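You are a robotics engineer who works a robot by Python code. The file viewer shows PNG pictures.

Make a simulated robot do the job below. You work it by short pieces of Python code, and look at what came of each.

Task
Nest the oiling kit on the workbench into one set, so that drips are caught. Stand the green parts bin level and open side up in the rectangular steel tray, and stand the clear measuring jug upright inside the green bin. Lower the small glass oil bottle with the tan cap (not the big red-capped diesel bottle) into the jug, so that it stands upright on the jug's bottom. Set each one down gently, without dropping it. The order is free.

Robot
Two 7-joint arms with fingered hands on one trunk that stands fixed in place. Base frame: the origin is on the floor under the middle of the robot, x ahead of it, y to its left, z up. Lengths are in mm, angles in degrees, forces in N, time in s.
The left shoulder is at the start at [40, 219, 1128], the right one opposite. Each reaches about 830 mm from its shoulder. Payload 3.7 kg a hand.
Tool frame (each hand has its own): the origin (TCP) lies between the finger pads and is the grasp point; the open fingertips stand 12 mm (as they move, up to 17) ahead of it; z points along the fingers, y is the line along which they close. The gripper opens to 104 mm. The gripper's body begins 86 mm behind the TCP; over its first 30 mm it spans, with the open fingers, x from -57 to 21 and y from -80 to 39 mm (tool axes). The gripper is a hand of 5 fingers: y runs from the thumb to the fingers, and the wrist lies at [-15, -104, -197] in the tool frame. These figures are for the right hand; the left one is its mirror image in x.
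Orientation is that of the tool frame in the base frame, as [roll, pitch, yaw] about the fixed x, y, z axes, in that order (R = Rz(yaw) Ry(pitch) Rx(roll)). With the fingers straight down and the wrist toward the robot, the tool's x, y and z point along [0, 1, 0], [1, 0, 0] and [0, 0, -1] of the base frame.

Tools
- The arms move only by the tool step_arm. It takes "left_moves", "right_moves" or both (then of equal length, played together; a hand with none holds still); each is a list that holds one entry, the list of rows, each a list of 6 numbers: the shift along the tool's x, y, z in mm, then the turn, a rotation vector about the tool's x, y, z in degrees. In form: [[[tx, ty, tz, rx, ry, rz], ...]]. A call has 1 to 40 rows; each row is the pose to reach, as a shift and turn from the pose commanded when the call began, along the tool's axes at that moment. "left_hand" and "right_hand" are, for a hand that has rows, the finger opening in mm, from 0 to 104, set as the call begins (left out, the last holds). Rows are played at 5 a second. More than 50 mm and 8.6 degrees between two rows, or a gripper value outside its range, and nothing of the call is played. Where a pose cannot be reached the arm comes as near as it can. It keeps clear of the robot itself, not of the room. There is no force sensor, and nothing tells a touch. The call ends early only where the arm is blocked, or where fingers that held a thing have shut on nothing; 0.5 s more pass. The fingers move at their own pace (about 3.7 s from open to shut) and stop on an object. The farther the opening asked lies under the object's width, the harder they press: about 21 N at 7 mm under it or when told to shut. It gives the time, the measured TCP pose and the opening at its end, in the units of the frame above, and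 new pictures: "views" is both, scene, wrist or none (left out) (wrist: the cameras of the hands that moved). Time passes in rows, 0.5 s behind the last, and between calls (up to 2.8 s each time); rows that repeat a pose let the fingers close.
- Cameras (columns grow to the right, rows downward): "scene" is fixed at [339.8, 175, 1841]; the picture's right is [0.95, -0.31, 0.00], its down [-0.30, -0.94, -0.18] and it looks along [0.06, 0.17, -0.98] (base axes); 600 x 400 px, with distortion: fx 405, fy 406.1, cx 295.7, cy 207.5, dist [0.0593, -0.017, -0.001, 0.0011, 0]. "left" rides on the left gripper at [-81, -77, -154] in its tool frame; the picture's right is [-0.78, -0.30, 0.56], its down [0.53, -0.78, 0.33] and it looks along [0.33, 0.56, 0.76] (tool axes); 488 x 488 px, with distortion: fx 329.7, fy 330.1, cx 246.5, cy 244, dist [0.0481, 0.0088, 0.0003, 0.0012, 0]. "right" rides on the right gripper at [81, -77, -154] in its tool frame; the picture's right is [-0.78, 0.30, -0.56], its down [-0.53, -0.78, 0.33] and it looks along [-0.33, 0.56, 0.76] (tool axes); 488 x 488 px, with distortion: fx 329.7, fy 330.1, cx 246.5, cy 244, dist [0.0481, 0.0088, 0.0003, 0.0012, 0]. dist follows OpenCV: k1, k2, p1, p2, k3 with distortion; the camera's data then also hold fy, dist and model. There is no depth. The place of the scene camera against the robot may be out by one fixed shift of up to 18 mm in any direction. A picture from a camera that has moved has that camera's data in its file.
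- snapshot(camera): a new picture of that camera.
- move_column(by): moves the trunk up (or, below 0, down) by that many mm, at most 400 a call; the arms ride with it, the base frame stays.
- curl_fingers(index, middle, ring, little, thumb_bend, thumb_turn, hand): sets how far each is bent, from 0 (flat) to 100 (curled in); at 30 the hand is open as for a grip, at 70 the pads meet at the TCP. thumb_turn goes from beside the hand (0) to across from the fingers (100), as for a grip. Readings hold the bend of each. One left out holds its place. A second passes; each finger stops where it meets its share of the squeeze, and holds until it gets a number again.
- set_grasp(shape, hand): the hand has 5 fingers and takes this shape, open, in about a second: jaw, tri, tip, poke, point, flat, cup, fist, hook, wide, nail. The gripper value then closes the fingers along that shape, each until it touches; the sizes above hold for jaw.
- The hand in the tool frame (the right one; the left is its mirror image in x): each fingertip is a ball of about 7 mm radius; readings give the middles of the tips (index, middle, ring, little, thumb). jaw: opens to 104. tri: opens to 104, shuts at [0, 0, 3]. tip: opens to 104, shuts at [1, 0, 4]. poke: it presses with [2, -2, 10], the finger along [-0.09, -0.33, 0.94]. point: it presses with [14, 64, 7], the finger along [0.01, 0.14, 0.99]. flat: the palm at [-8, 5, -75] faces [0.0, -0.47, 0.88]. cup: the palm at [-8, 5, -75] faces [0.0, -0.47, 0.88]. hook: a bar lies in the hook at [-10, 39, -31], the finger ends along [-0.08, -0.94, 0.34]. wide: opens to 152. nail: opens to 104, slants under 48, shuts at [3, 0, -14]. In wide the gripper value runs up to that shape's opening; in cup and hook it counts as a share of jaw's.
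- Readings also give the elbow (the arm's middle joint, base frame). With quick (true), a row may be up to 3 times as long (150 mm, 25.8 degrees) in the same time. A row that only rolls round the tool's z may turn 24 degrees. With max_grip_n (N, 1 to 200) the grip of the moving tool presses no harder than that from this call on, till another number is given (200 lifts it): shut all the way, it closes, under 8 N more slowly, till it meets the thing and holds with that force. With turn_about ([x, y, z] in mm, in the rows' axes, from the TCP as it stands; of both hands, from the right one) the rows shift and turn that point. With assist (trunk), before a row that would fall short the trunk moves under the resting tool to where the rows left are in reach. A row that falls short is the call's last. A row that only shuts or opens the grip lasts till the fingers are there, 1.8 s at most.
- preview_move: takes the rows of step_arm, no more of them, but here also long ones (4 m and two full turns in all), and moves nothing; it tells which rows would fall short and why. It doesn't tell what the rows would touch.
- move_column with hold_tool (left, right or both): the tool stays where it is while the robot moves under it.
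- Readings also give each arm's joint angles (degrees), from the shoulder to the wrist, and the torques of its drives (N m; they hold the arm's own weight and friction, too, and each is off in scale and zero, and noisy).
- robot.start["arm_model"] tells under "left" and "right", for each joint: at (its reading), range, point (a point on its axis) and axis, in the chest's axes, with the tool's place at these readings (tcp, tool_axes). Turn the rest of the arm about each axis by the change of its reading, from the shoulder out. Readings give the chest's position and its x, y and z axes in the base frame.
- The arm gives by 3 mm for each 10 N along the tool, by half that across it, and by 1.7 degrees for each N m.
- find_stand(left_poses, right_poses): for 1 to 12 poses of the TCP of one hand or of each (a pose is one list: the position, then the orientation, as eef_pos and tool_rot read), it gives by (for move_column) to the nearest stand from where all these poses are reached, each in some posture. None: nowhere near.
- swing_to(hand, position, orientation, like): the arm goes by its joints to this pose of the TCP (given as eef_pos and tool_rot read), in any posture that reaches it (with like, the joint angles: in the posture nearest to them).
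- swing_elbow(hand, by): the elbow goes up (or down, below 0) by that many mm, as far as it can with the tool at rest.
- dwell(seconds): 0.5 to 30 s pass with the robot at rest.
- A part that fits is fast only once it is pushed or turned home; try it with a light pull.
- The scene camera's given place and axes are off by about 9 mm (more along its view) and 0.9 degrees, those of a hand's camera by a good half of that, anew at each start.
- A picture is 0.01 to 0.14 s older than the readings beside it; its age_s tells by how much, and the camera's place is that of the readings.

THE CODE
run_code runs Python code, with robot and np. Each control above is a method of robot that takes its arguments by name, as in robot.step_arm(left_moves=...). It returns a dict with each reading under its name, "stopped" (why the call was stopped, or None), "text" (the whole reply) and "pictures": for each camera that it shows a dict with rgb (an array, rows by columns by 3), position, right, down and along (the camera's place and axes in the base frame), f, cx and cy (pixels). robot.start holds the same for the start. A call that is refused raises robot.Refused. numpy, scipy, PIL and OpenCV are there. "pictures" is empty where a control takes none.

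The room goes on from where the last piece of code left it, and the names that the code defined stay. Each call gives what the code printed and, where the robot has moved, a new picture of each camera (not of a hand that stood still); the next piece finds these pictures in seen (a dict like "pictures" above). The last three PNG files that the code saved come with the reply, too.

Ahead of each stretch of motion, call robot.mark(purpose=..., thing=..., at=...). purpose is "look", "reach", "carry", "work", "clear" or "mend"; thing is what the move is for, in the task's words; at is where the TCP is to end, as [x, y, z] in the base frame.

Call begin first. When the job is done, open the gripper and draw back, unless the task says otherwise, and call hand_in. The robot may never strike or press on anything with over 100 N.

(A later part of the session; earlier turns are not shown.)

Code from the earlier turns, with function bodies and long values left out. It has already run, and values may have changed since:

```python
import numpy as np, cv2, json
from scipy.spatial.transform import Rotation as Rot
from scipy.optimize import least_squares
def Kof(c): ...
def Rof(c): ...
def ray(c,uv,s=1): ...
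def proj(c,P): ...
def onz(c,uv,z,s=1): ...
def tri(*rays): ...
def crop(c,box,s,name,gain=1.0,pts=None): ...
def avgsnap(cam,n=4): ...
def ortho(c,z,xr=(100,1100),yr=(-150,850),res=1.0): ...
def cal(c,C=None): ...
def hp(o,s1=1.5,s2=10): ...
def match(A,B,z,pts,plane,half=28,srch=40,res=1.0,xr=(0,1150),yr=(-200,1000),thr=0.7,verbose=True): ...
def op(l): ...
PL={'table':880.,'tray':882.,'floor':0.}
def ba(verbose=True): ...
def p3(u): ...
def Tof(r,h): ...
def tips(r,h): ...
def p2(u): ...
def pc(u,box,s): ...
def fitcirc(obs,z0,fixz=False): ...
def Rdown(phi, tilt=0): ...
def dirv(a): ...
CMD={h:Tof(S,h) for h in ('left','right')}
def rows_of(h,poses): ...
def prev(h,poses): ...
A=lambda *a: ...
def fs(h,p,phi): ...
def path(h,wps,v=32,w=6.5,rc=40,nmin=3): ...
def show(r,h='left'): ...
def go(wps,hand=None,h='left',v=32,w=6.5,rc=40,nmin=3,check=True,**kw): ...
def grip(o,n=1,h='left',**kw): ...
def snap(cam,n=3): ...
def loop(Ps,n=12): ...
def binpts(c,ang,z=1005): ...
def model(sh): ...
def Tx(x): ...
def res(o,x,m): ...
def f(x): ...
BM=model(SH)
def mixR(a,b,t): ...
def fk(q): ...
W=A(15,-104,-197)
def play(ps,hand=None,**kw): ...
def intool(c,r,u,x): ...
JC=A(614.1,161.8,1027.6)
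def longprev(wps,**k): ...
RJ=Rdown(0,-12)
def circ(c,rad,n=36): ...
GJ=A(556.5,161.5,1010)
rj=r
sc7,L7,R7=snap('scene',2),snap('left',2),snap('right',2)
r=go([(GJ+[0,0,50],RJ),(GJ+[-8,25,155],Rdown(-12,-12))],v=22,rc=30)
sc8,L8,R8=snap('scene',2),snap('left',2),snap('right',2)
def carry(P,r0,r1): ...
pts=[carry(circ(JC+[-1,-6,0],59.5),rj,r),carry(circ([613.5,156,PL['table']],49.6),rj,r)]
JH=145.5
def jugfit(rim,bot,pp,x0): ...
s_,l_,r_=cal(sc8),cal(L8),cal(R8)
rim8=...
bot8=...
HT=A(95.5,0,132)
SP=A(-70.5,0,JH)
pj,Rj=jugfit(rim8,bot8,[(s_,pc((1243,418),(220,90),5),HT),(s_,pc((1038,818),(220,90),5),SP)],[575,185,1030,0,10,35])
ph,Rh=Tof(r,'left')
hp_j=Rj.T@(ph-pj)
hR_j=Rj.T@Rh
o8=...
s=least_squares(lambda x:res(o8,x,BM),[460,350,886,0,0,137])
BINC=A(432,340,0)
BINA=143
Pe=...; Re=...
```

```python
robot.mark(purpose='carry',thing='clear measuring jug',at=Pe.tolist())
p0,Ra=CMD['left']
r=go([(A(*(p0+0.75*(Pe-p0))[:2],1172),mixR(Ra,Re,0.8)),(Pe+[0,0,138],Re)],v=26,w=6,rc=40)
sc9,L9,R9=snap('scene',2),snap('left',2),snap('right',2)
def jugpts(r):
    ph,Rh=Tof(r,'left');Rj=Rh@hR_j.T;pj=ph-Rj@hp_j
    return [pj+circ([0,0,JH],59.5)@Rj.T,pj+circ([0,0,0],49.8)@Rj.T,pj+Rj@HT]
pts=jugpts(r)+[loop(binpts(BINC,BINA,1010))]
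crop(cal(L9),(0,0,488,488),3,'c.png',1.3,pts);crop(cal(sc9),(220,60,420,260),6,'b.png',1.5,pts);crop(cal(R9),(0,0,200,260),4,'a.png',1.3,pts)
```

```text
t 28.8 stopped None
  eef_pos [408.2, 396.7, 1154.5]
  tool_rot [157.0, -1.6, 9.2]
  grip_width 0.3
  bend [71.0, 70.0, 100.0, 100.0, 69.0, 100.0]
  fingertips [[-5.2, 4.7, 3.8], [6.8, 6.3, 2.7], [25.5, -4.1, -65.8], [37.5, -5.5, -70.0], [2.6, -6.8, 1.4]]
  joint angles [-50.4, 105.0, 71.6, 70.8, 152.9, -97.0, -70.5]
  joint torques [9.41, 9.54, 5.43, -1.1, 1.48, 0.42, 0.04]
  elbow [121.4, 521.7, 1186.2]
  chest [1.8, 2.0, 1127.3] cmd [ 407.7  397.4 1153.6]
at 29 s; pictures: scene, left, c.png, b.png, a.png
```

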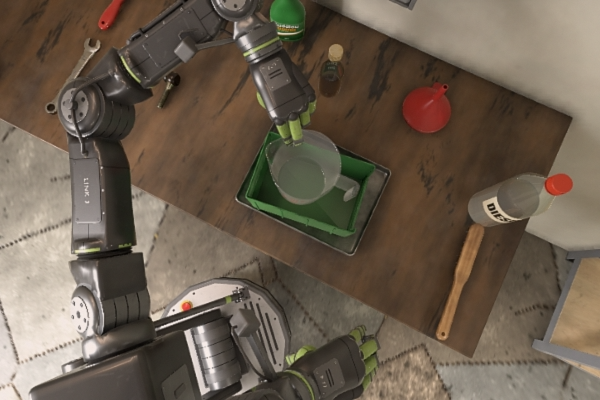

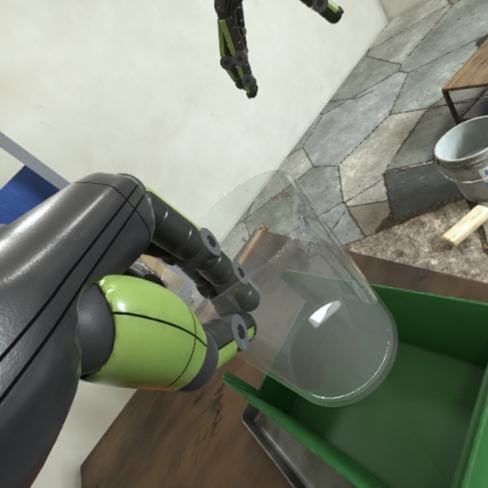

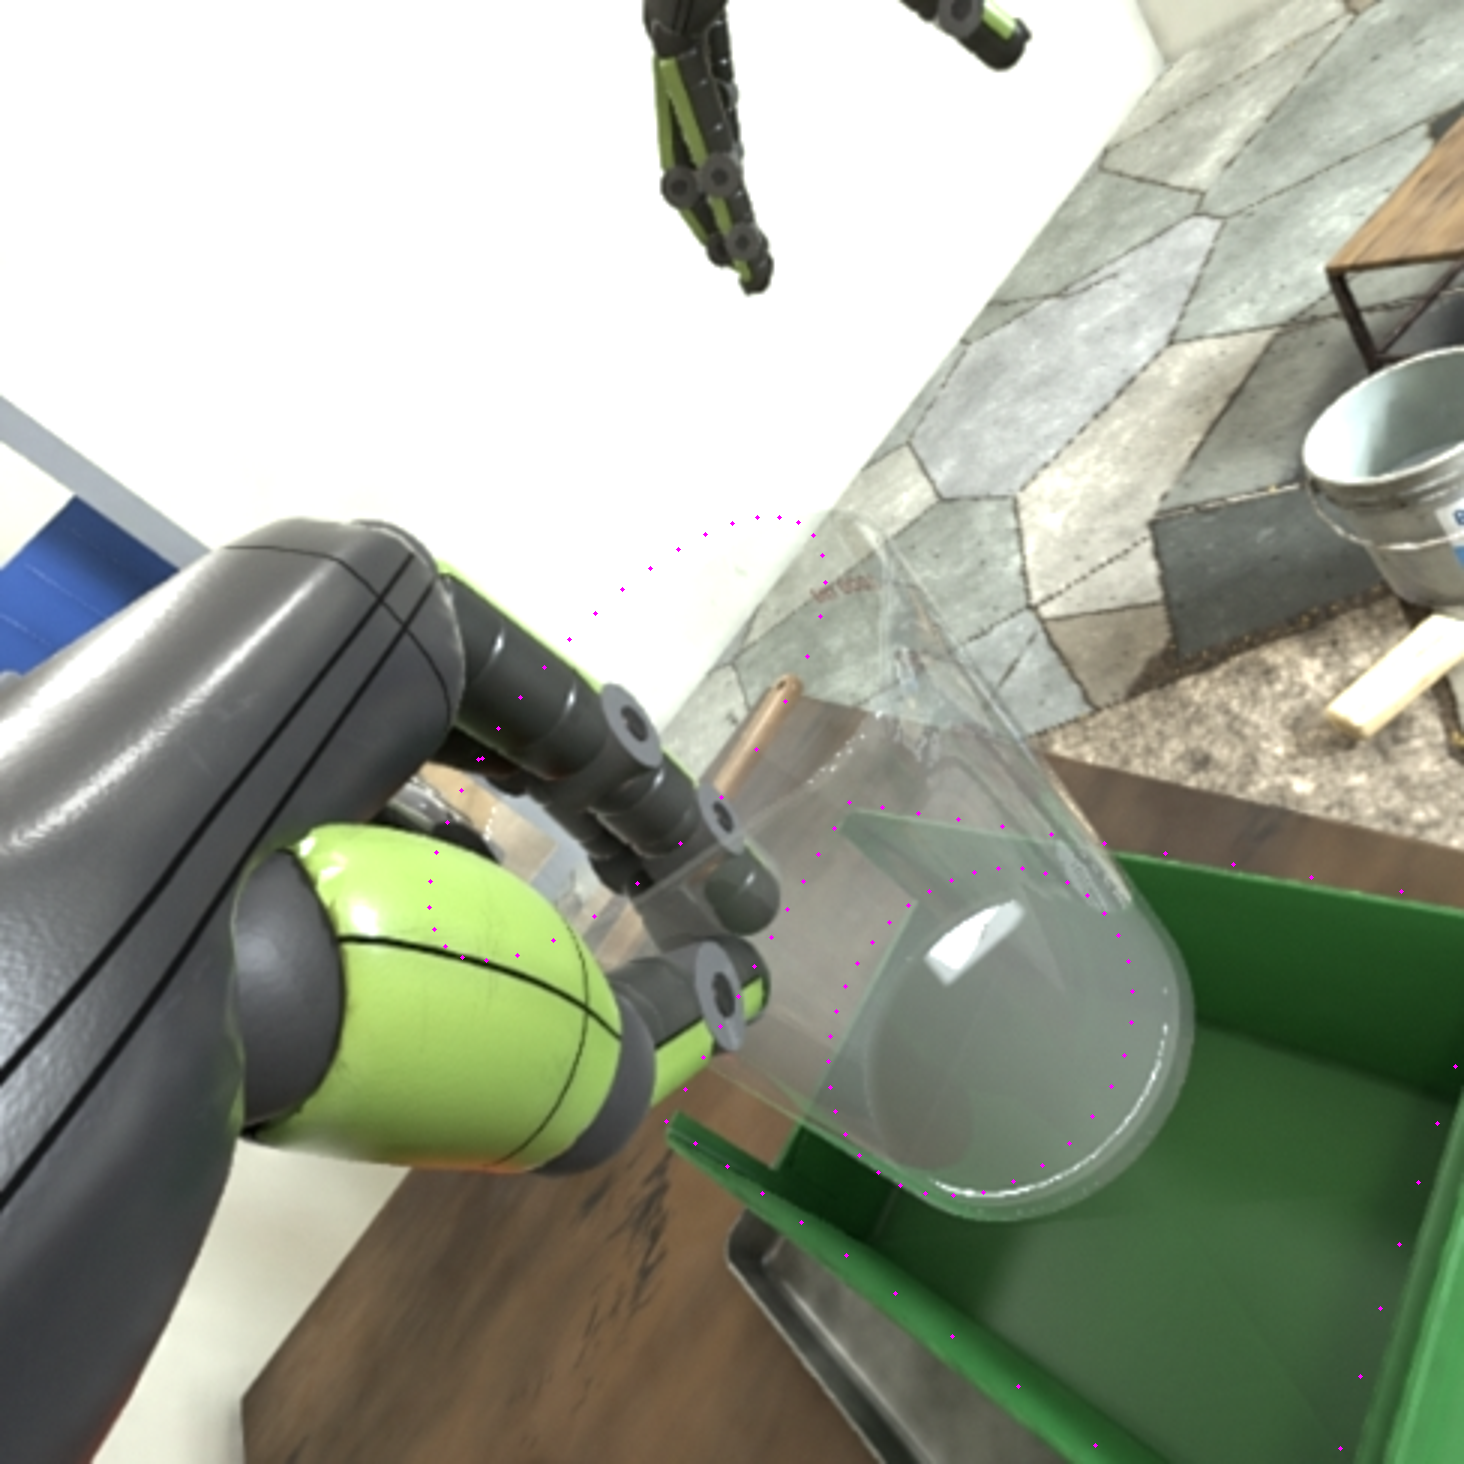

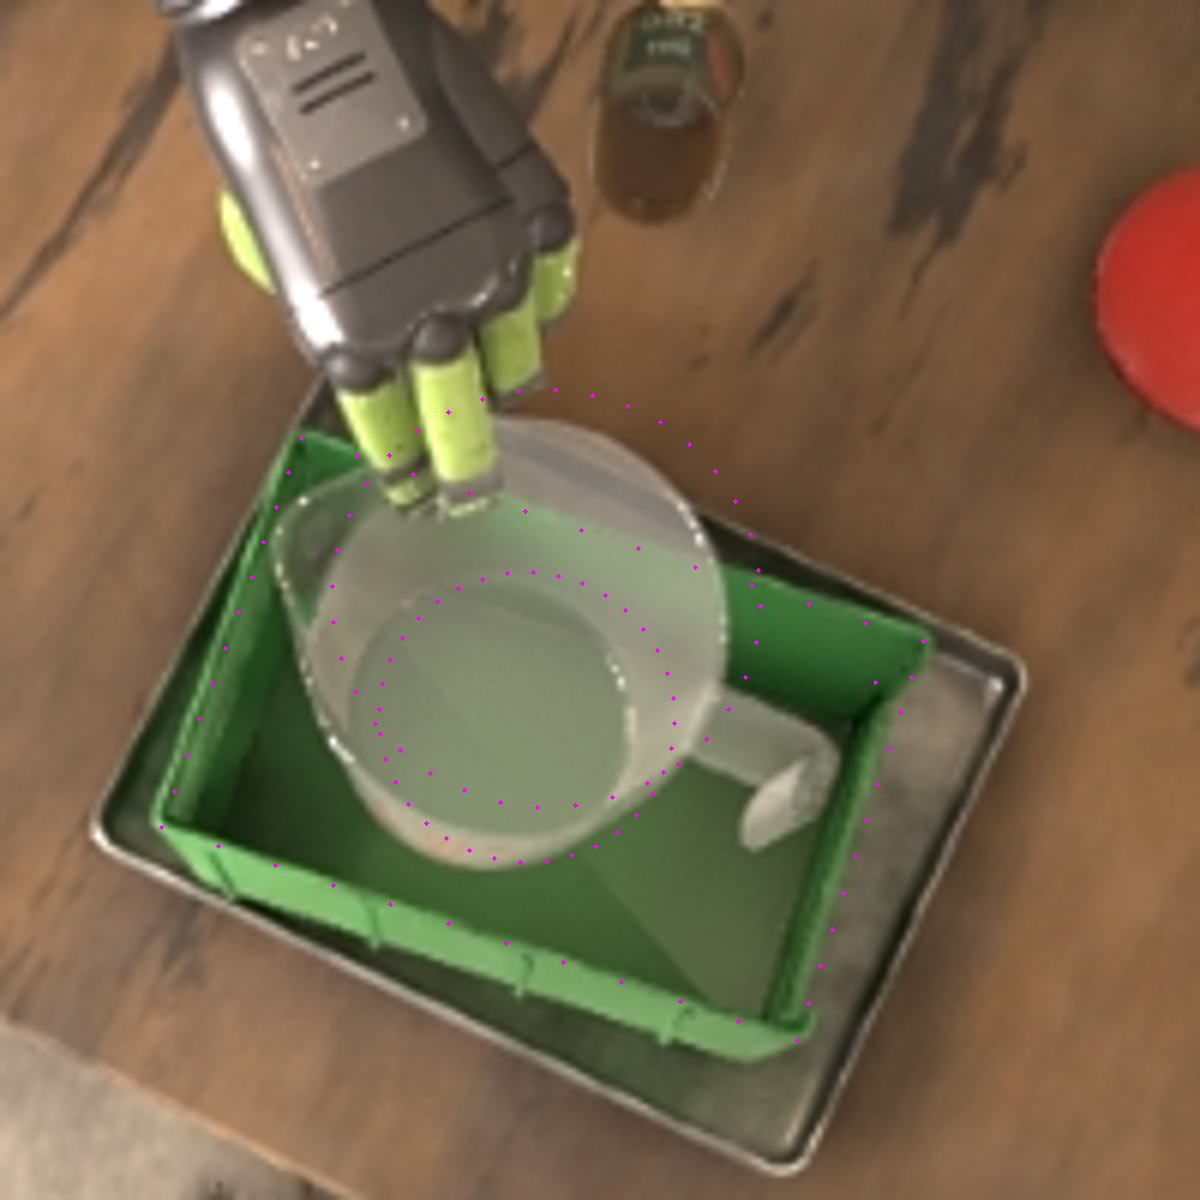

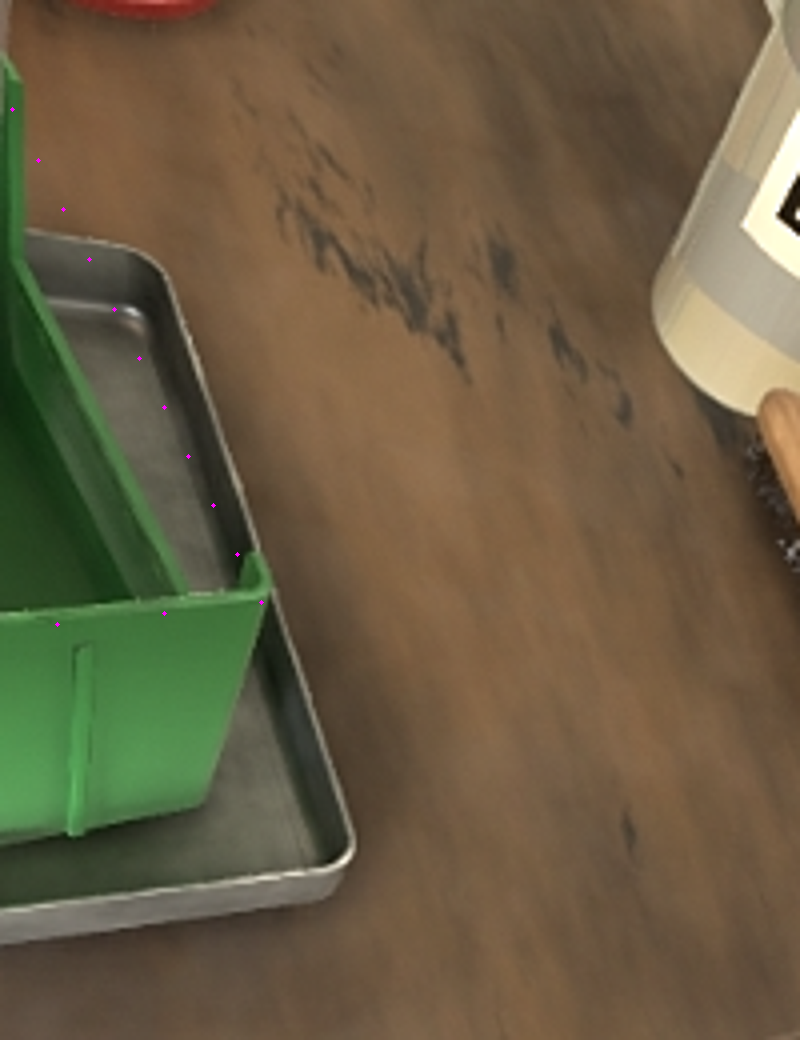

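```python
s_,l_=cal(sc9),cal(L9);b=(220,60)
rim9=[(s_,pc(u,b,6)) for u in [(530,420),(620,447),(680,503),(703,545),(724,630),(712,710),(660,790),(570,828),(480,830),(390,795),(335,745)]]+[(l_,p3(u)) for u in [(650,897),(710,860),(830,512)]]
bot9=[(s_,pc(u,b,6)) for u in [(395,832),(440,860),(490,869),(550,858)]]+[(l_,p3(u)) for u in [(1194,1030),(1172,1115),(1100,1192),(1000,1221),(1180,965)]]
pj,Rj=jugfit(rim9,bot9,[(s_,pc((825,785),b,6),HT),(s_,pc((283,520),b,6),SP)],[420,345,1030,0,0,-44])
ph,Rh=Tof(r,'left');hp_j=Rj.T@(ph-pj);hR_j=Rj.T@Rh;print('tcp in jug',hp_j)
BT=np.array([onz(s_,pc(u,b,6),1011) for u in [(297,428),(934,633),(808,1036),(150,822)]]);print(BT,BT.mean(0))
BINC=BT.mean(0)*[1,1,0]
for n,P in dict(bot=A(0,0,0),rim=A(0,0,JH),h=HT,ht=A(97,0,30)).items():
    q=pj+Rj@P-BINC;print(n,round(q@dirv(BINA),1),round(q@dirv(BINA-90),1),q[2].round())
pts=jugpts(r)
crop(l_,(160,150,420,420),5,'c.png',1.0,pts);crop(s_,(250,110,380,230),10,'b.png',1.5,pts)
```

```text
[ 414.8  349.9 1020.4    2.5    2.6  -43.4] max 2.0
tcp in jug [-42.9  35.1 130.9]
[[ 384.7  470.2 1011. ]
 [ 571.4  331.  1011. ]
 [ 483.1  213.2 1011. ]
 [ 294.2  352.9 1011. ]] [ 433.3  341.8 1011. ]
bot 19.7 -4.7 1020.0
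rim 13.9 -11.6 1166.0
h -80.4 -21.5 1148.0
ht -77.8 -16.9 1046.0
at 29 s; pictures: c.png, b.png
```

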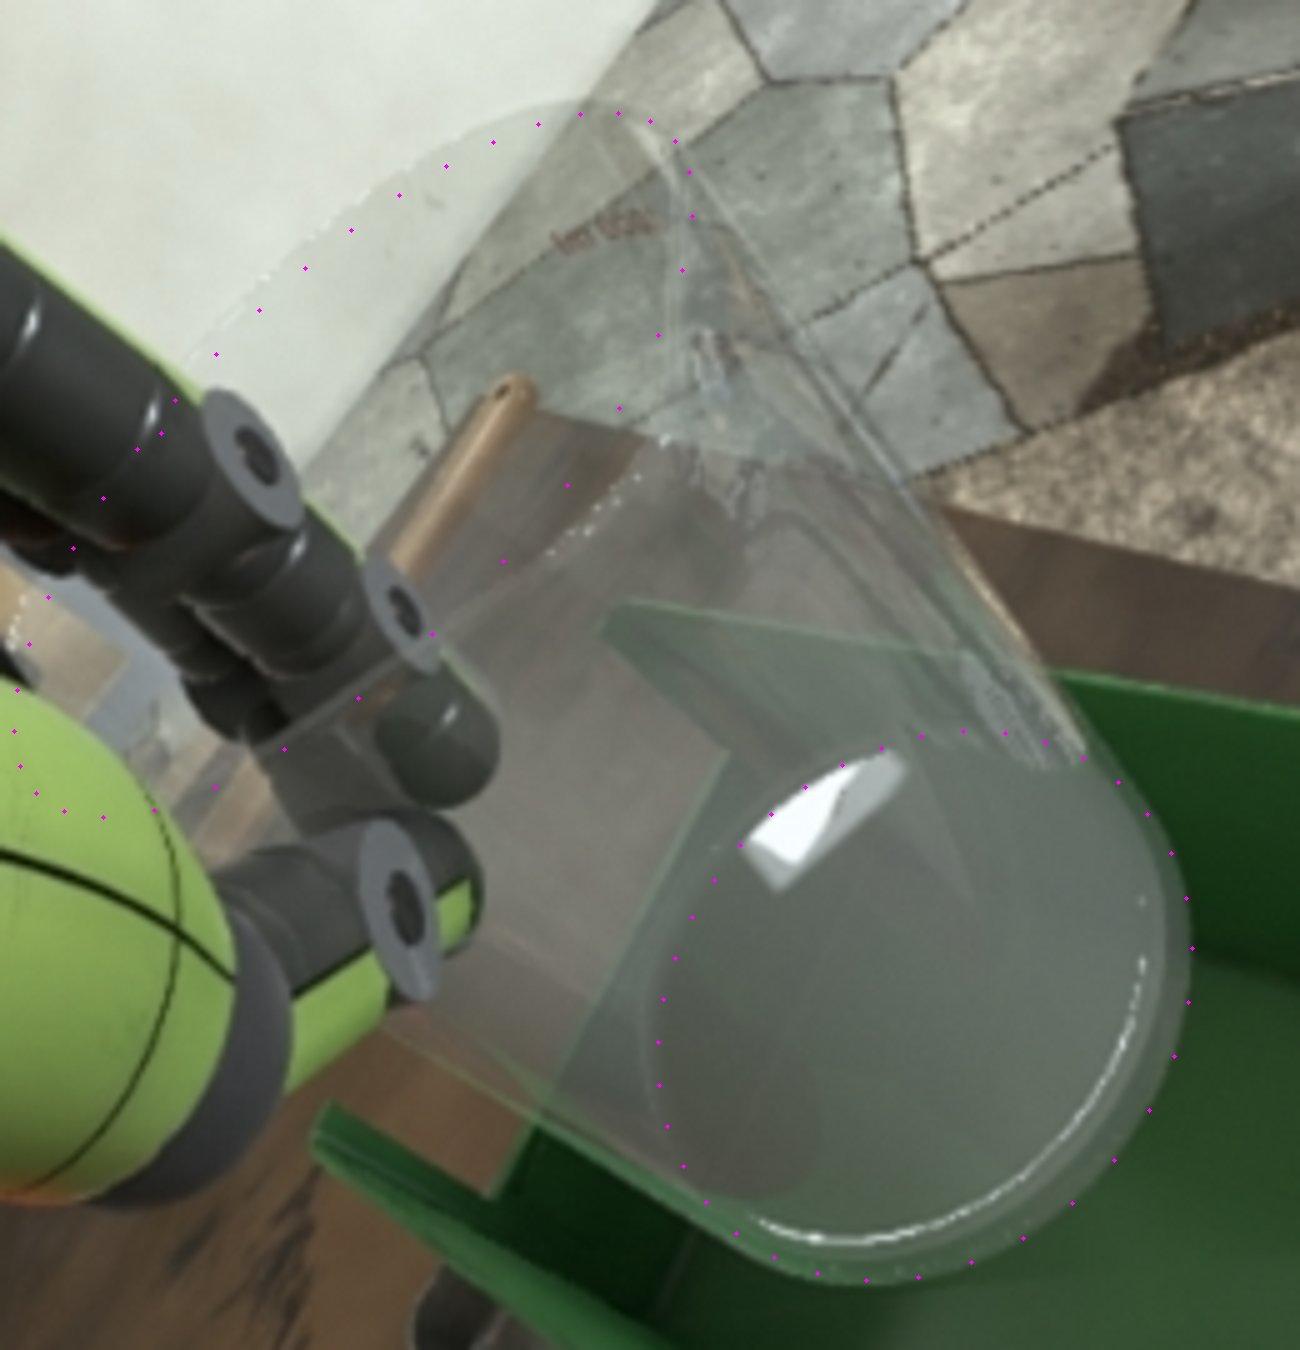

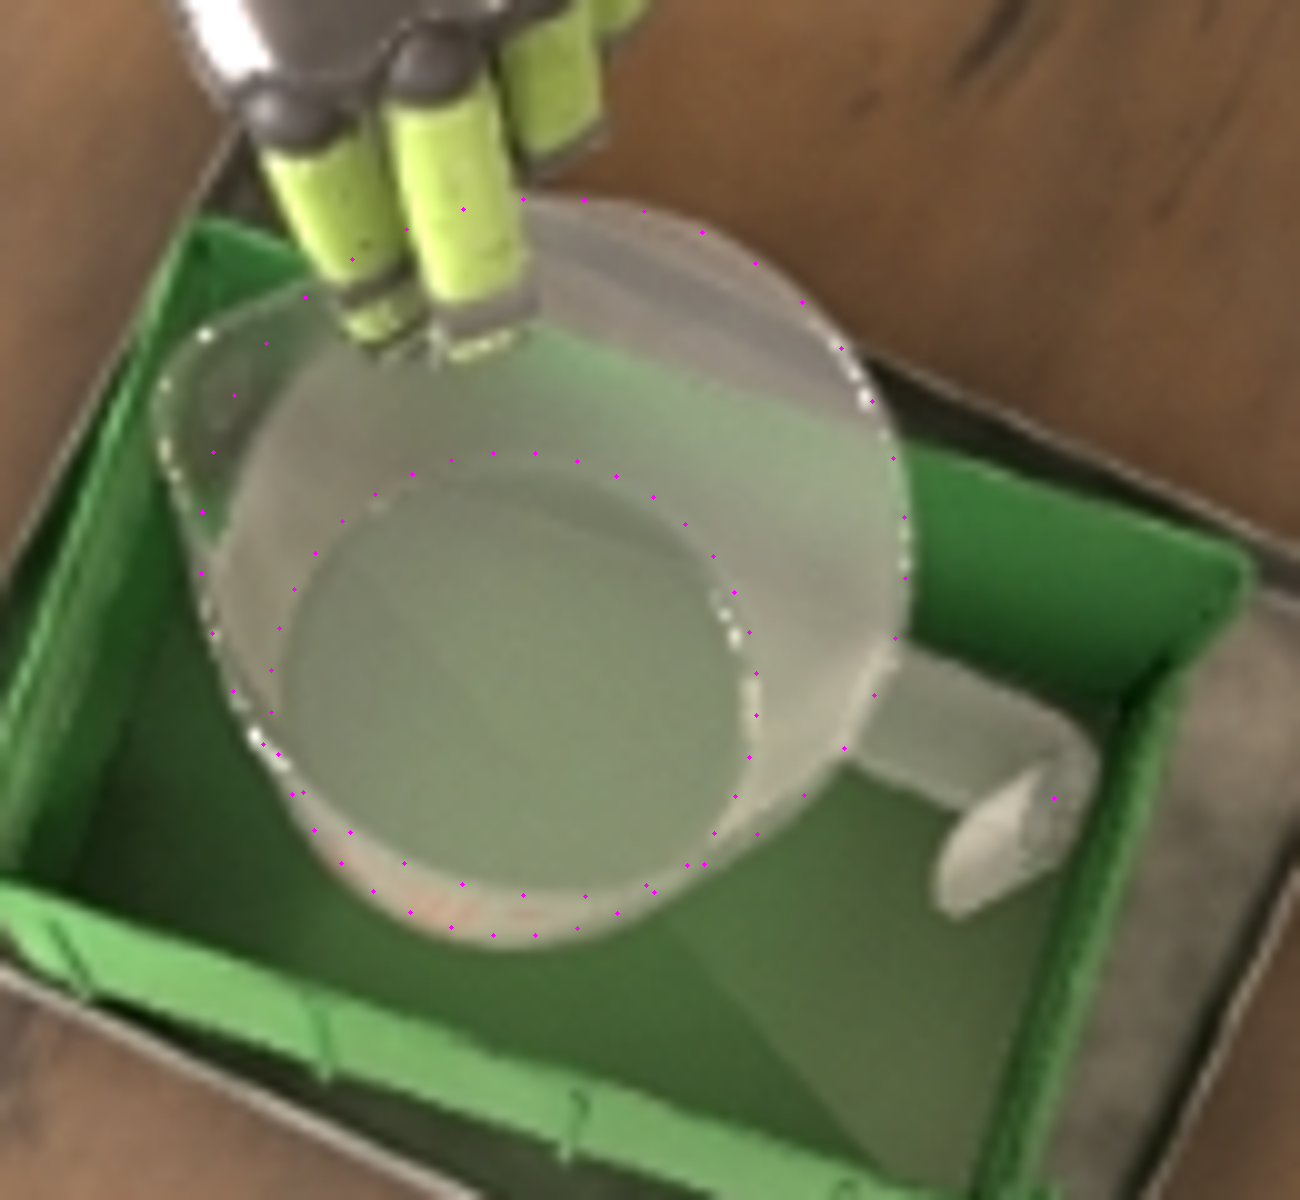

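```python
p0,Ra=CMD['left']
Re2=Rot.from_euler('z',7,degrees=True).as_matrix()@Ra
Pe2=p0+4.5*dirv(53);Pe2[2]=1015
robot.mark(purpose='carry',thing='clear measuring jug',at=Pe2.tolist())
ps=[]
for z,t in [(131,.25),(116,.6),(95,.9),(73,1),(52,1),(35,1),(22,1),(13,1),(8,1),(4.5,1),(2,1),(0,1)]:
    p=p0+(Pe2-p0)*t;p[2]=Pe2[2]+z;ps.append((p,mixR(Ra,Re2,t)))
r=play(ps)
sc10,L10=snap('scene',2),snap('left',2)
pts=jugpts(r)
crop(cal(L10),(0,0,488,488),3,'c.png',1.2,pts);crop(cal(sc10),(230,110,400,260),8,'b.png',1.5,pts)
```

```text
t 31.5 stopped None
  eef_pos [409.5, 398.7, 1017.5]
  tool_rot [156.9, -1.6, 16.2]
  grip_width 0.2
  bend [70.0, 71.0, 100.0, 100.0, 70.0, 100.0]
  fingertips [[-7.7, 6.2, 4.7], [11.0, 5.4, 3.4], [25.5, -4.1, -65.8], [37.5, -5.5, -70.0], [-1.5, -6.8, 4.0]]
  joint angles [-49.5, 94.8, 51.8, 83.9, 151.6, -78.5, -82.1]
  joint torques [6.76, 9.24, 5.13, -0.37, 0.62, 0.4, 0.05]
  elbow [80.3, 535.0, 1149.1]
  chest [-0.0, 1.7, 1128.2] cmd [ 410.4  400.9 1015. ]
at 32 s; pictures: scene, left, c.png, b.png
```

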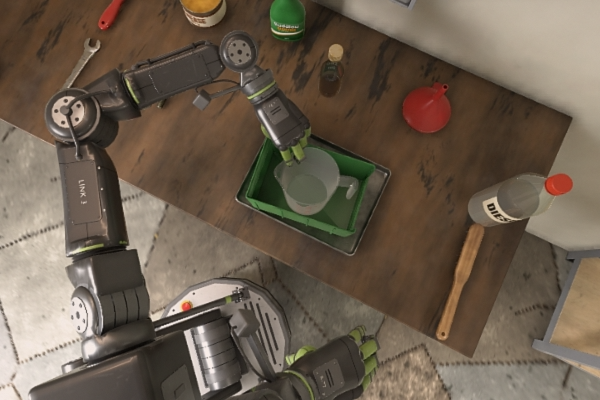

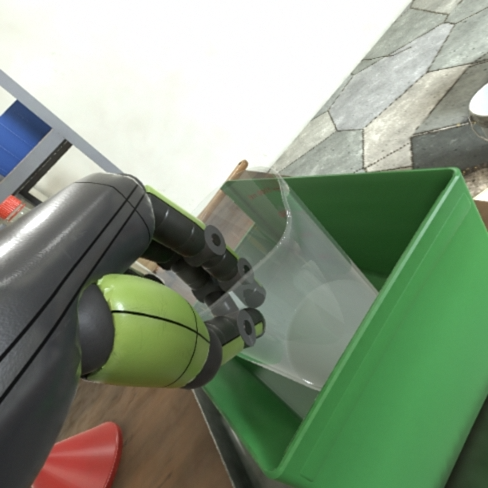

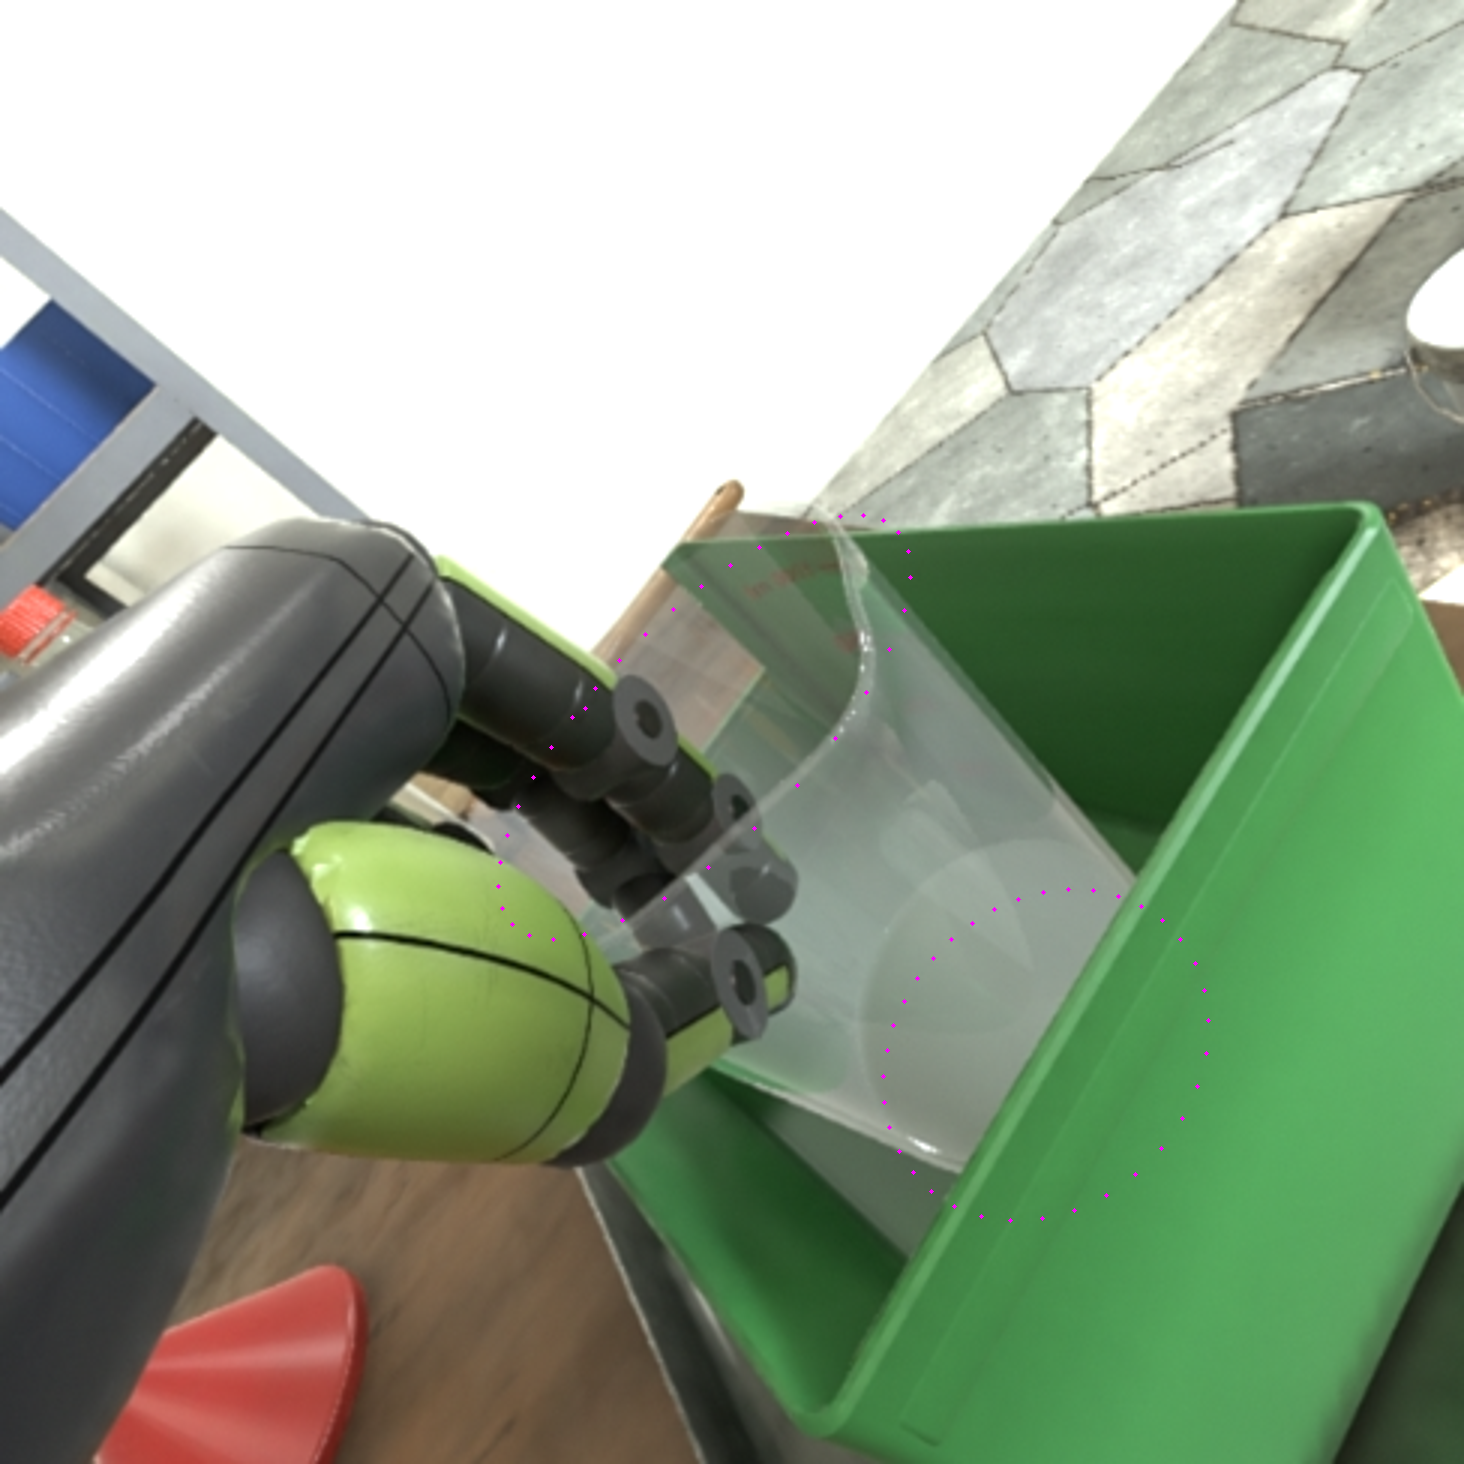

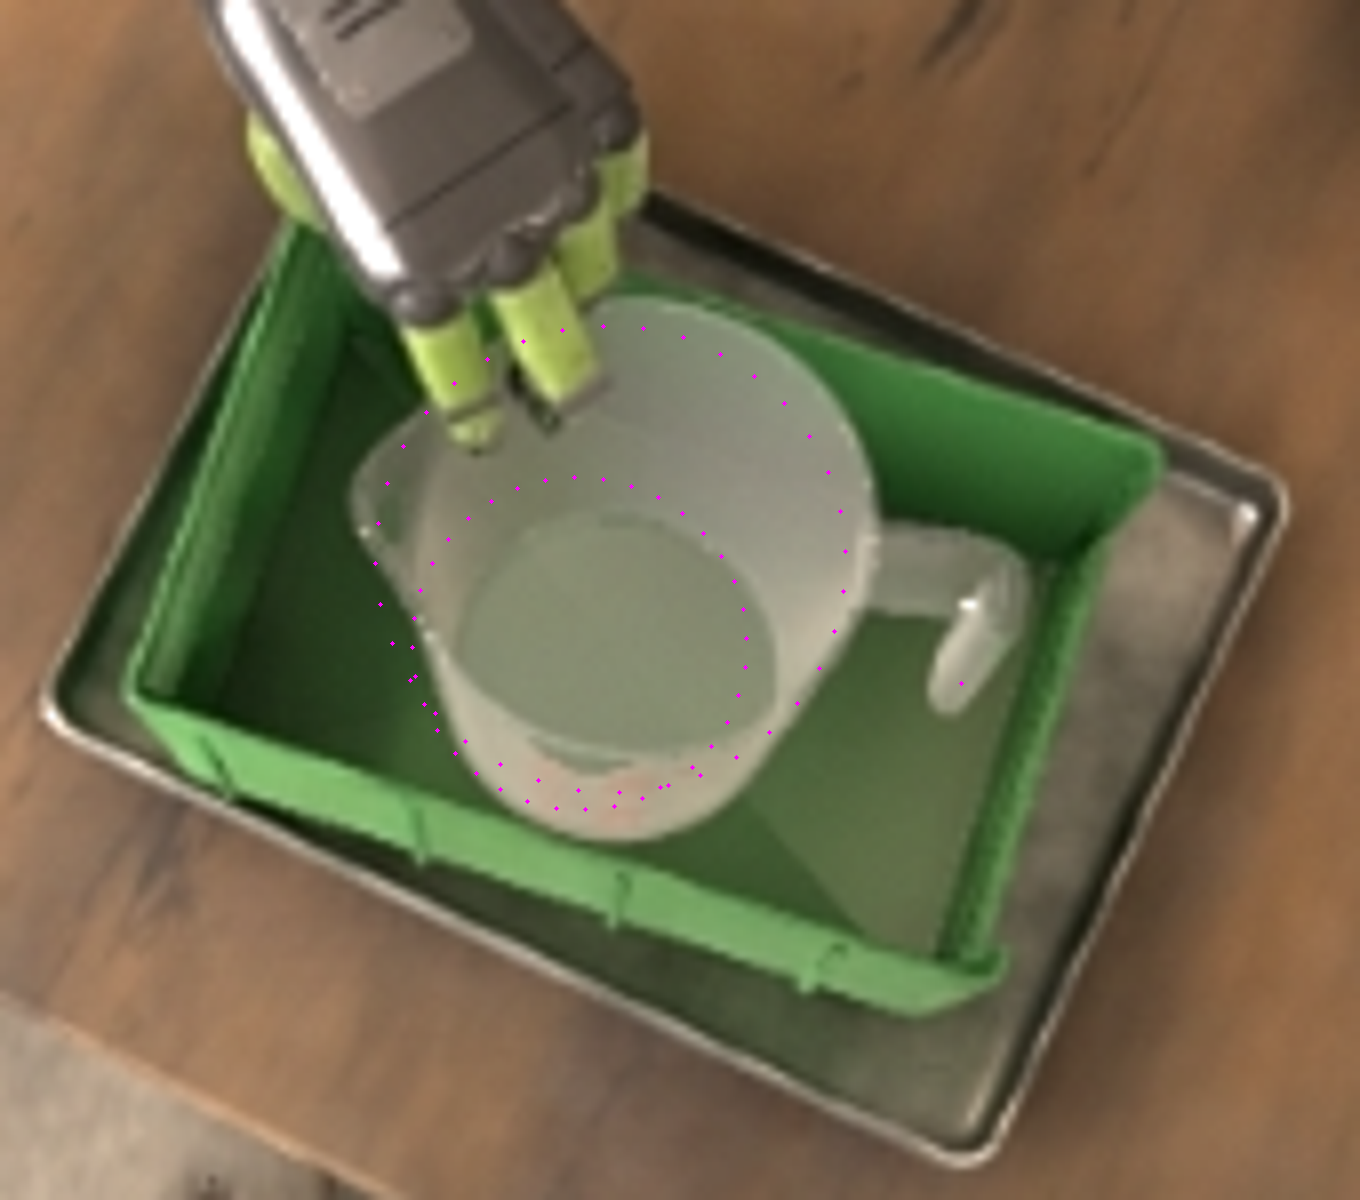

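```python
s_,l_=cal(sc10),cal(L10);b=(230,110)
rim10=[(s_,pc(u,b,8)) for u in [(640,298),(720,310),(790,350),(845,412),(875,490),(873,560),(850,635),(790,710),(700,750),(620,752),(540,728),(470,678),(425,625)]]+[(l_,p3(u)) for u in [(650,897),(700,860),(830,520)]]
bot10=[(s_,pc(u,b,8)) for u in [(490,785),(550,828),(615,842),(690,825),(745,780)]]
pj,Rj=jugfit(rim10,bot10,[(s_,pc((1022,590),b,8),HT),(s_,pc((352,492),b,8),SP)],[435,340,891,0,0,-25])
print('tcp in jug',Rj.T@(Tof(r,'left')[0]-pj))
print('inner floor',fitcirc([(l_,p3(u)) for u in [(862,1020),(885,935),(950,865),(1030,838),(880,1110)]]+[(s_,pc(u,b,8)) for u in [(470,610),(530,540),(620,514),(700,540),(755,595),(777,680)]],892))
print('bin rim',tri(ray(s_,pc((121,688),b,8)),ray(l_,(1375,505),3)))
crop(l_,(190,150,420,420),5,'c.png',1.1,[pj+circ([0,0,JH],59.5)@Rj.T,pj+circ([0,0,3],48.2)@Rj.T])
```

```text
[428.6 338.7 892.4  -3.9  -0.6 -25.6] max 1.2
tcp in jug [-41.9  37.2 128.3]
inner floor (array([427.6, 338. ,  48.4, 892.4]), np.float64(1.8764671557442583))
bin rim (array([ 294.6,  354.9, 1010.7]), [0.4, 0.4])
at 32 s; pictures: c.png
```

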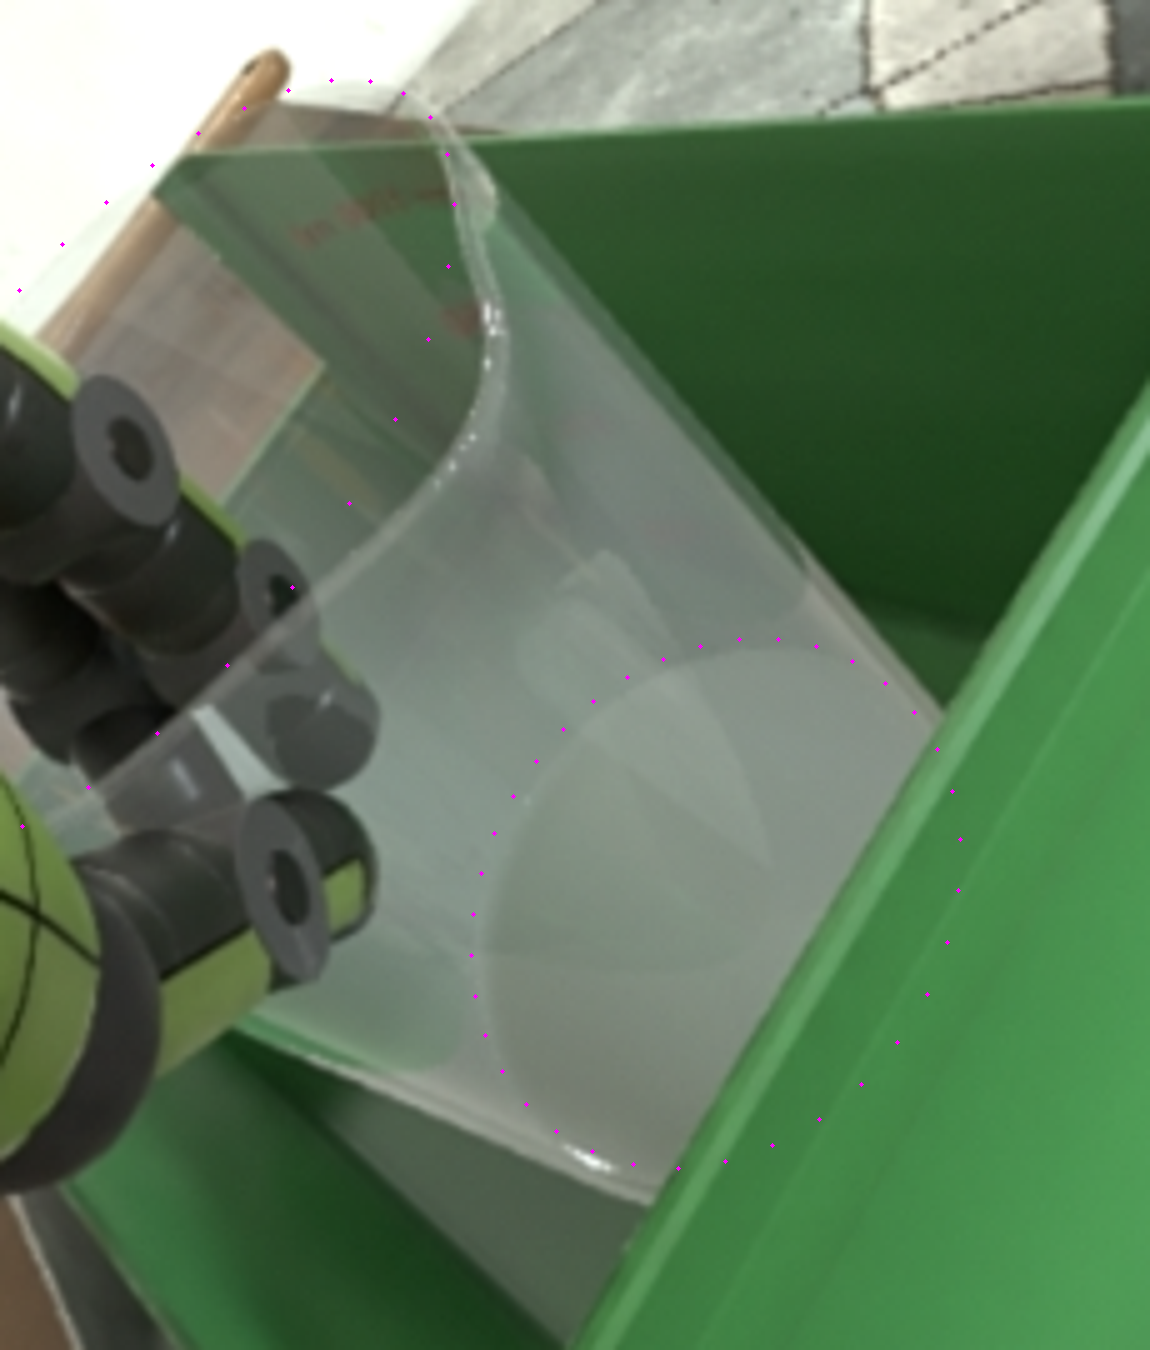

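```python
p0,Ra=CMD['left'];d=-Rj[:,2]*[1,1,0]*128;print(d)
P1=p0+d+[0,0,-0.3]
robot.mark(purpose='carry',thing='clear measuring jug',at=P1.tolist())
r=play([(p0+(P1-p0)*t,Ra) for t in (0.35,0.75,1)])
sc11,L11=snap('scene',2),snap('left',2)
pts=[circ([428.6,338.7,890+JH],59.5),circ([428.6,338.7,890],49.8)]
crop(cal(L11),(190,150,420,420),5,'c.png',1.1,pts);crop(cal(sc11),(230,110,400,260),8,'b.png',1.5,pts)
```

```text
[-2.6 -8.4 -0. ]
t 32.6 stopped None
  eef_pos [407.2, 391.8, 1016.2]
  tool_rot [157.0, -1.6, 16.2]
  grip_width 2.1
  bend [69.0, 72.0, 100.0, 100.0, 70.0, 100.0]
  fingertips [[-2.6, 6.6, 3.6], [12.4, 1.9, 0.9], [25.5, -4.1, -65.8], [37.5, -5.5, -70.0], [-1.8, -7.5, 1.5]]
  joint angles [-48.9, 93.8, 51.8, 86.1, 150.7, -77.5, -80.9]
  joint torques [6.21, 9.65, 5.04, -1.11, 0.91, 0.41, -0.05]
  elbow [74.6, 533.8, 1142.3]
  chest [0.2, 1.8, 1128.2] cmd [ 407.9  392.5 1014.7]
at 33 s; pictures: scene, left, c.png, b.png
```

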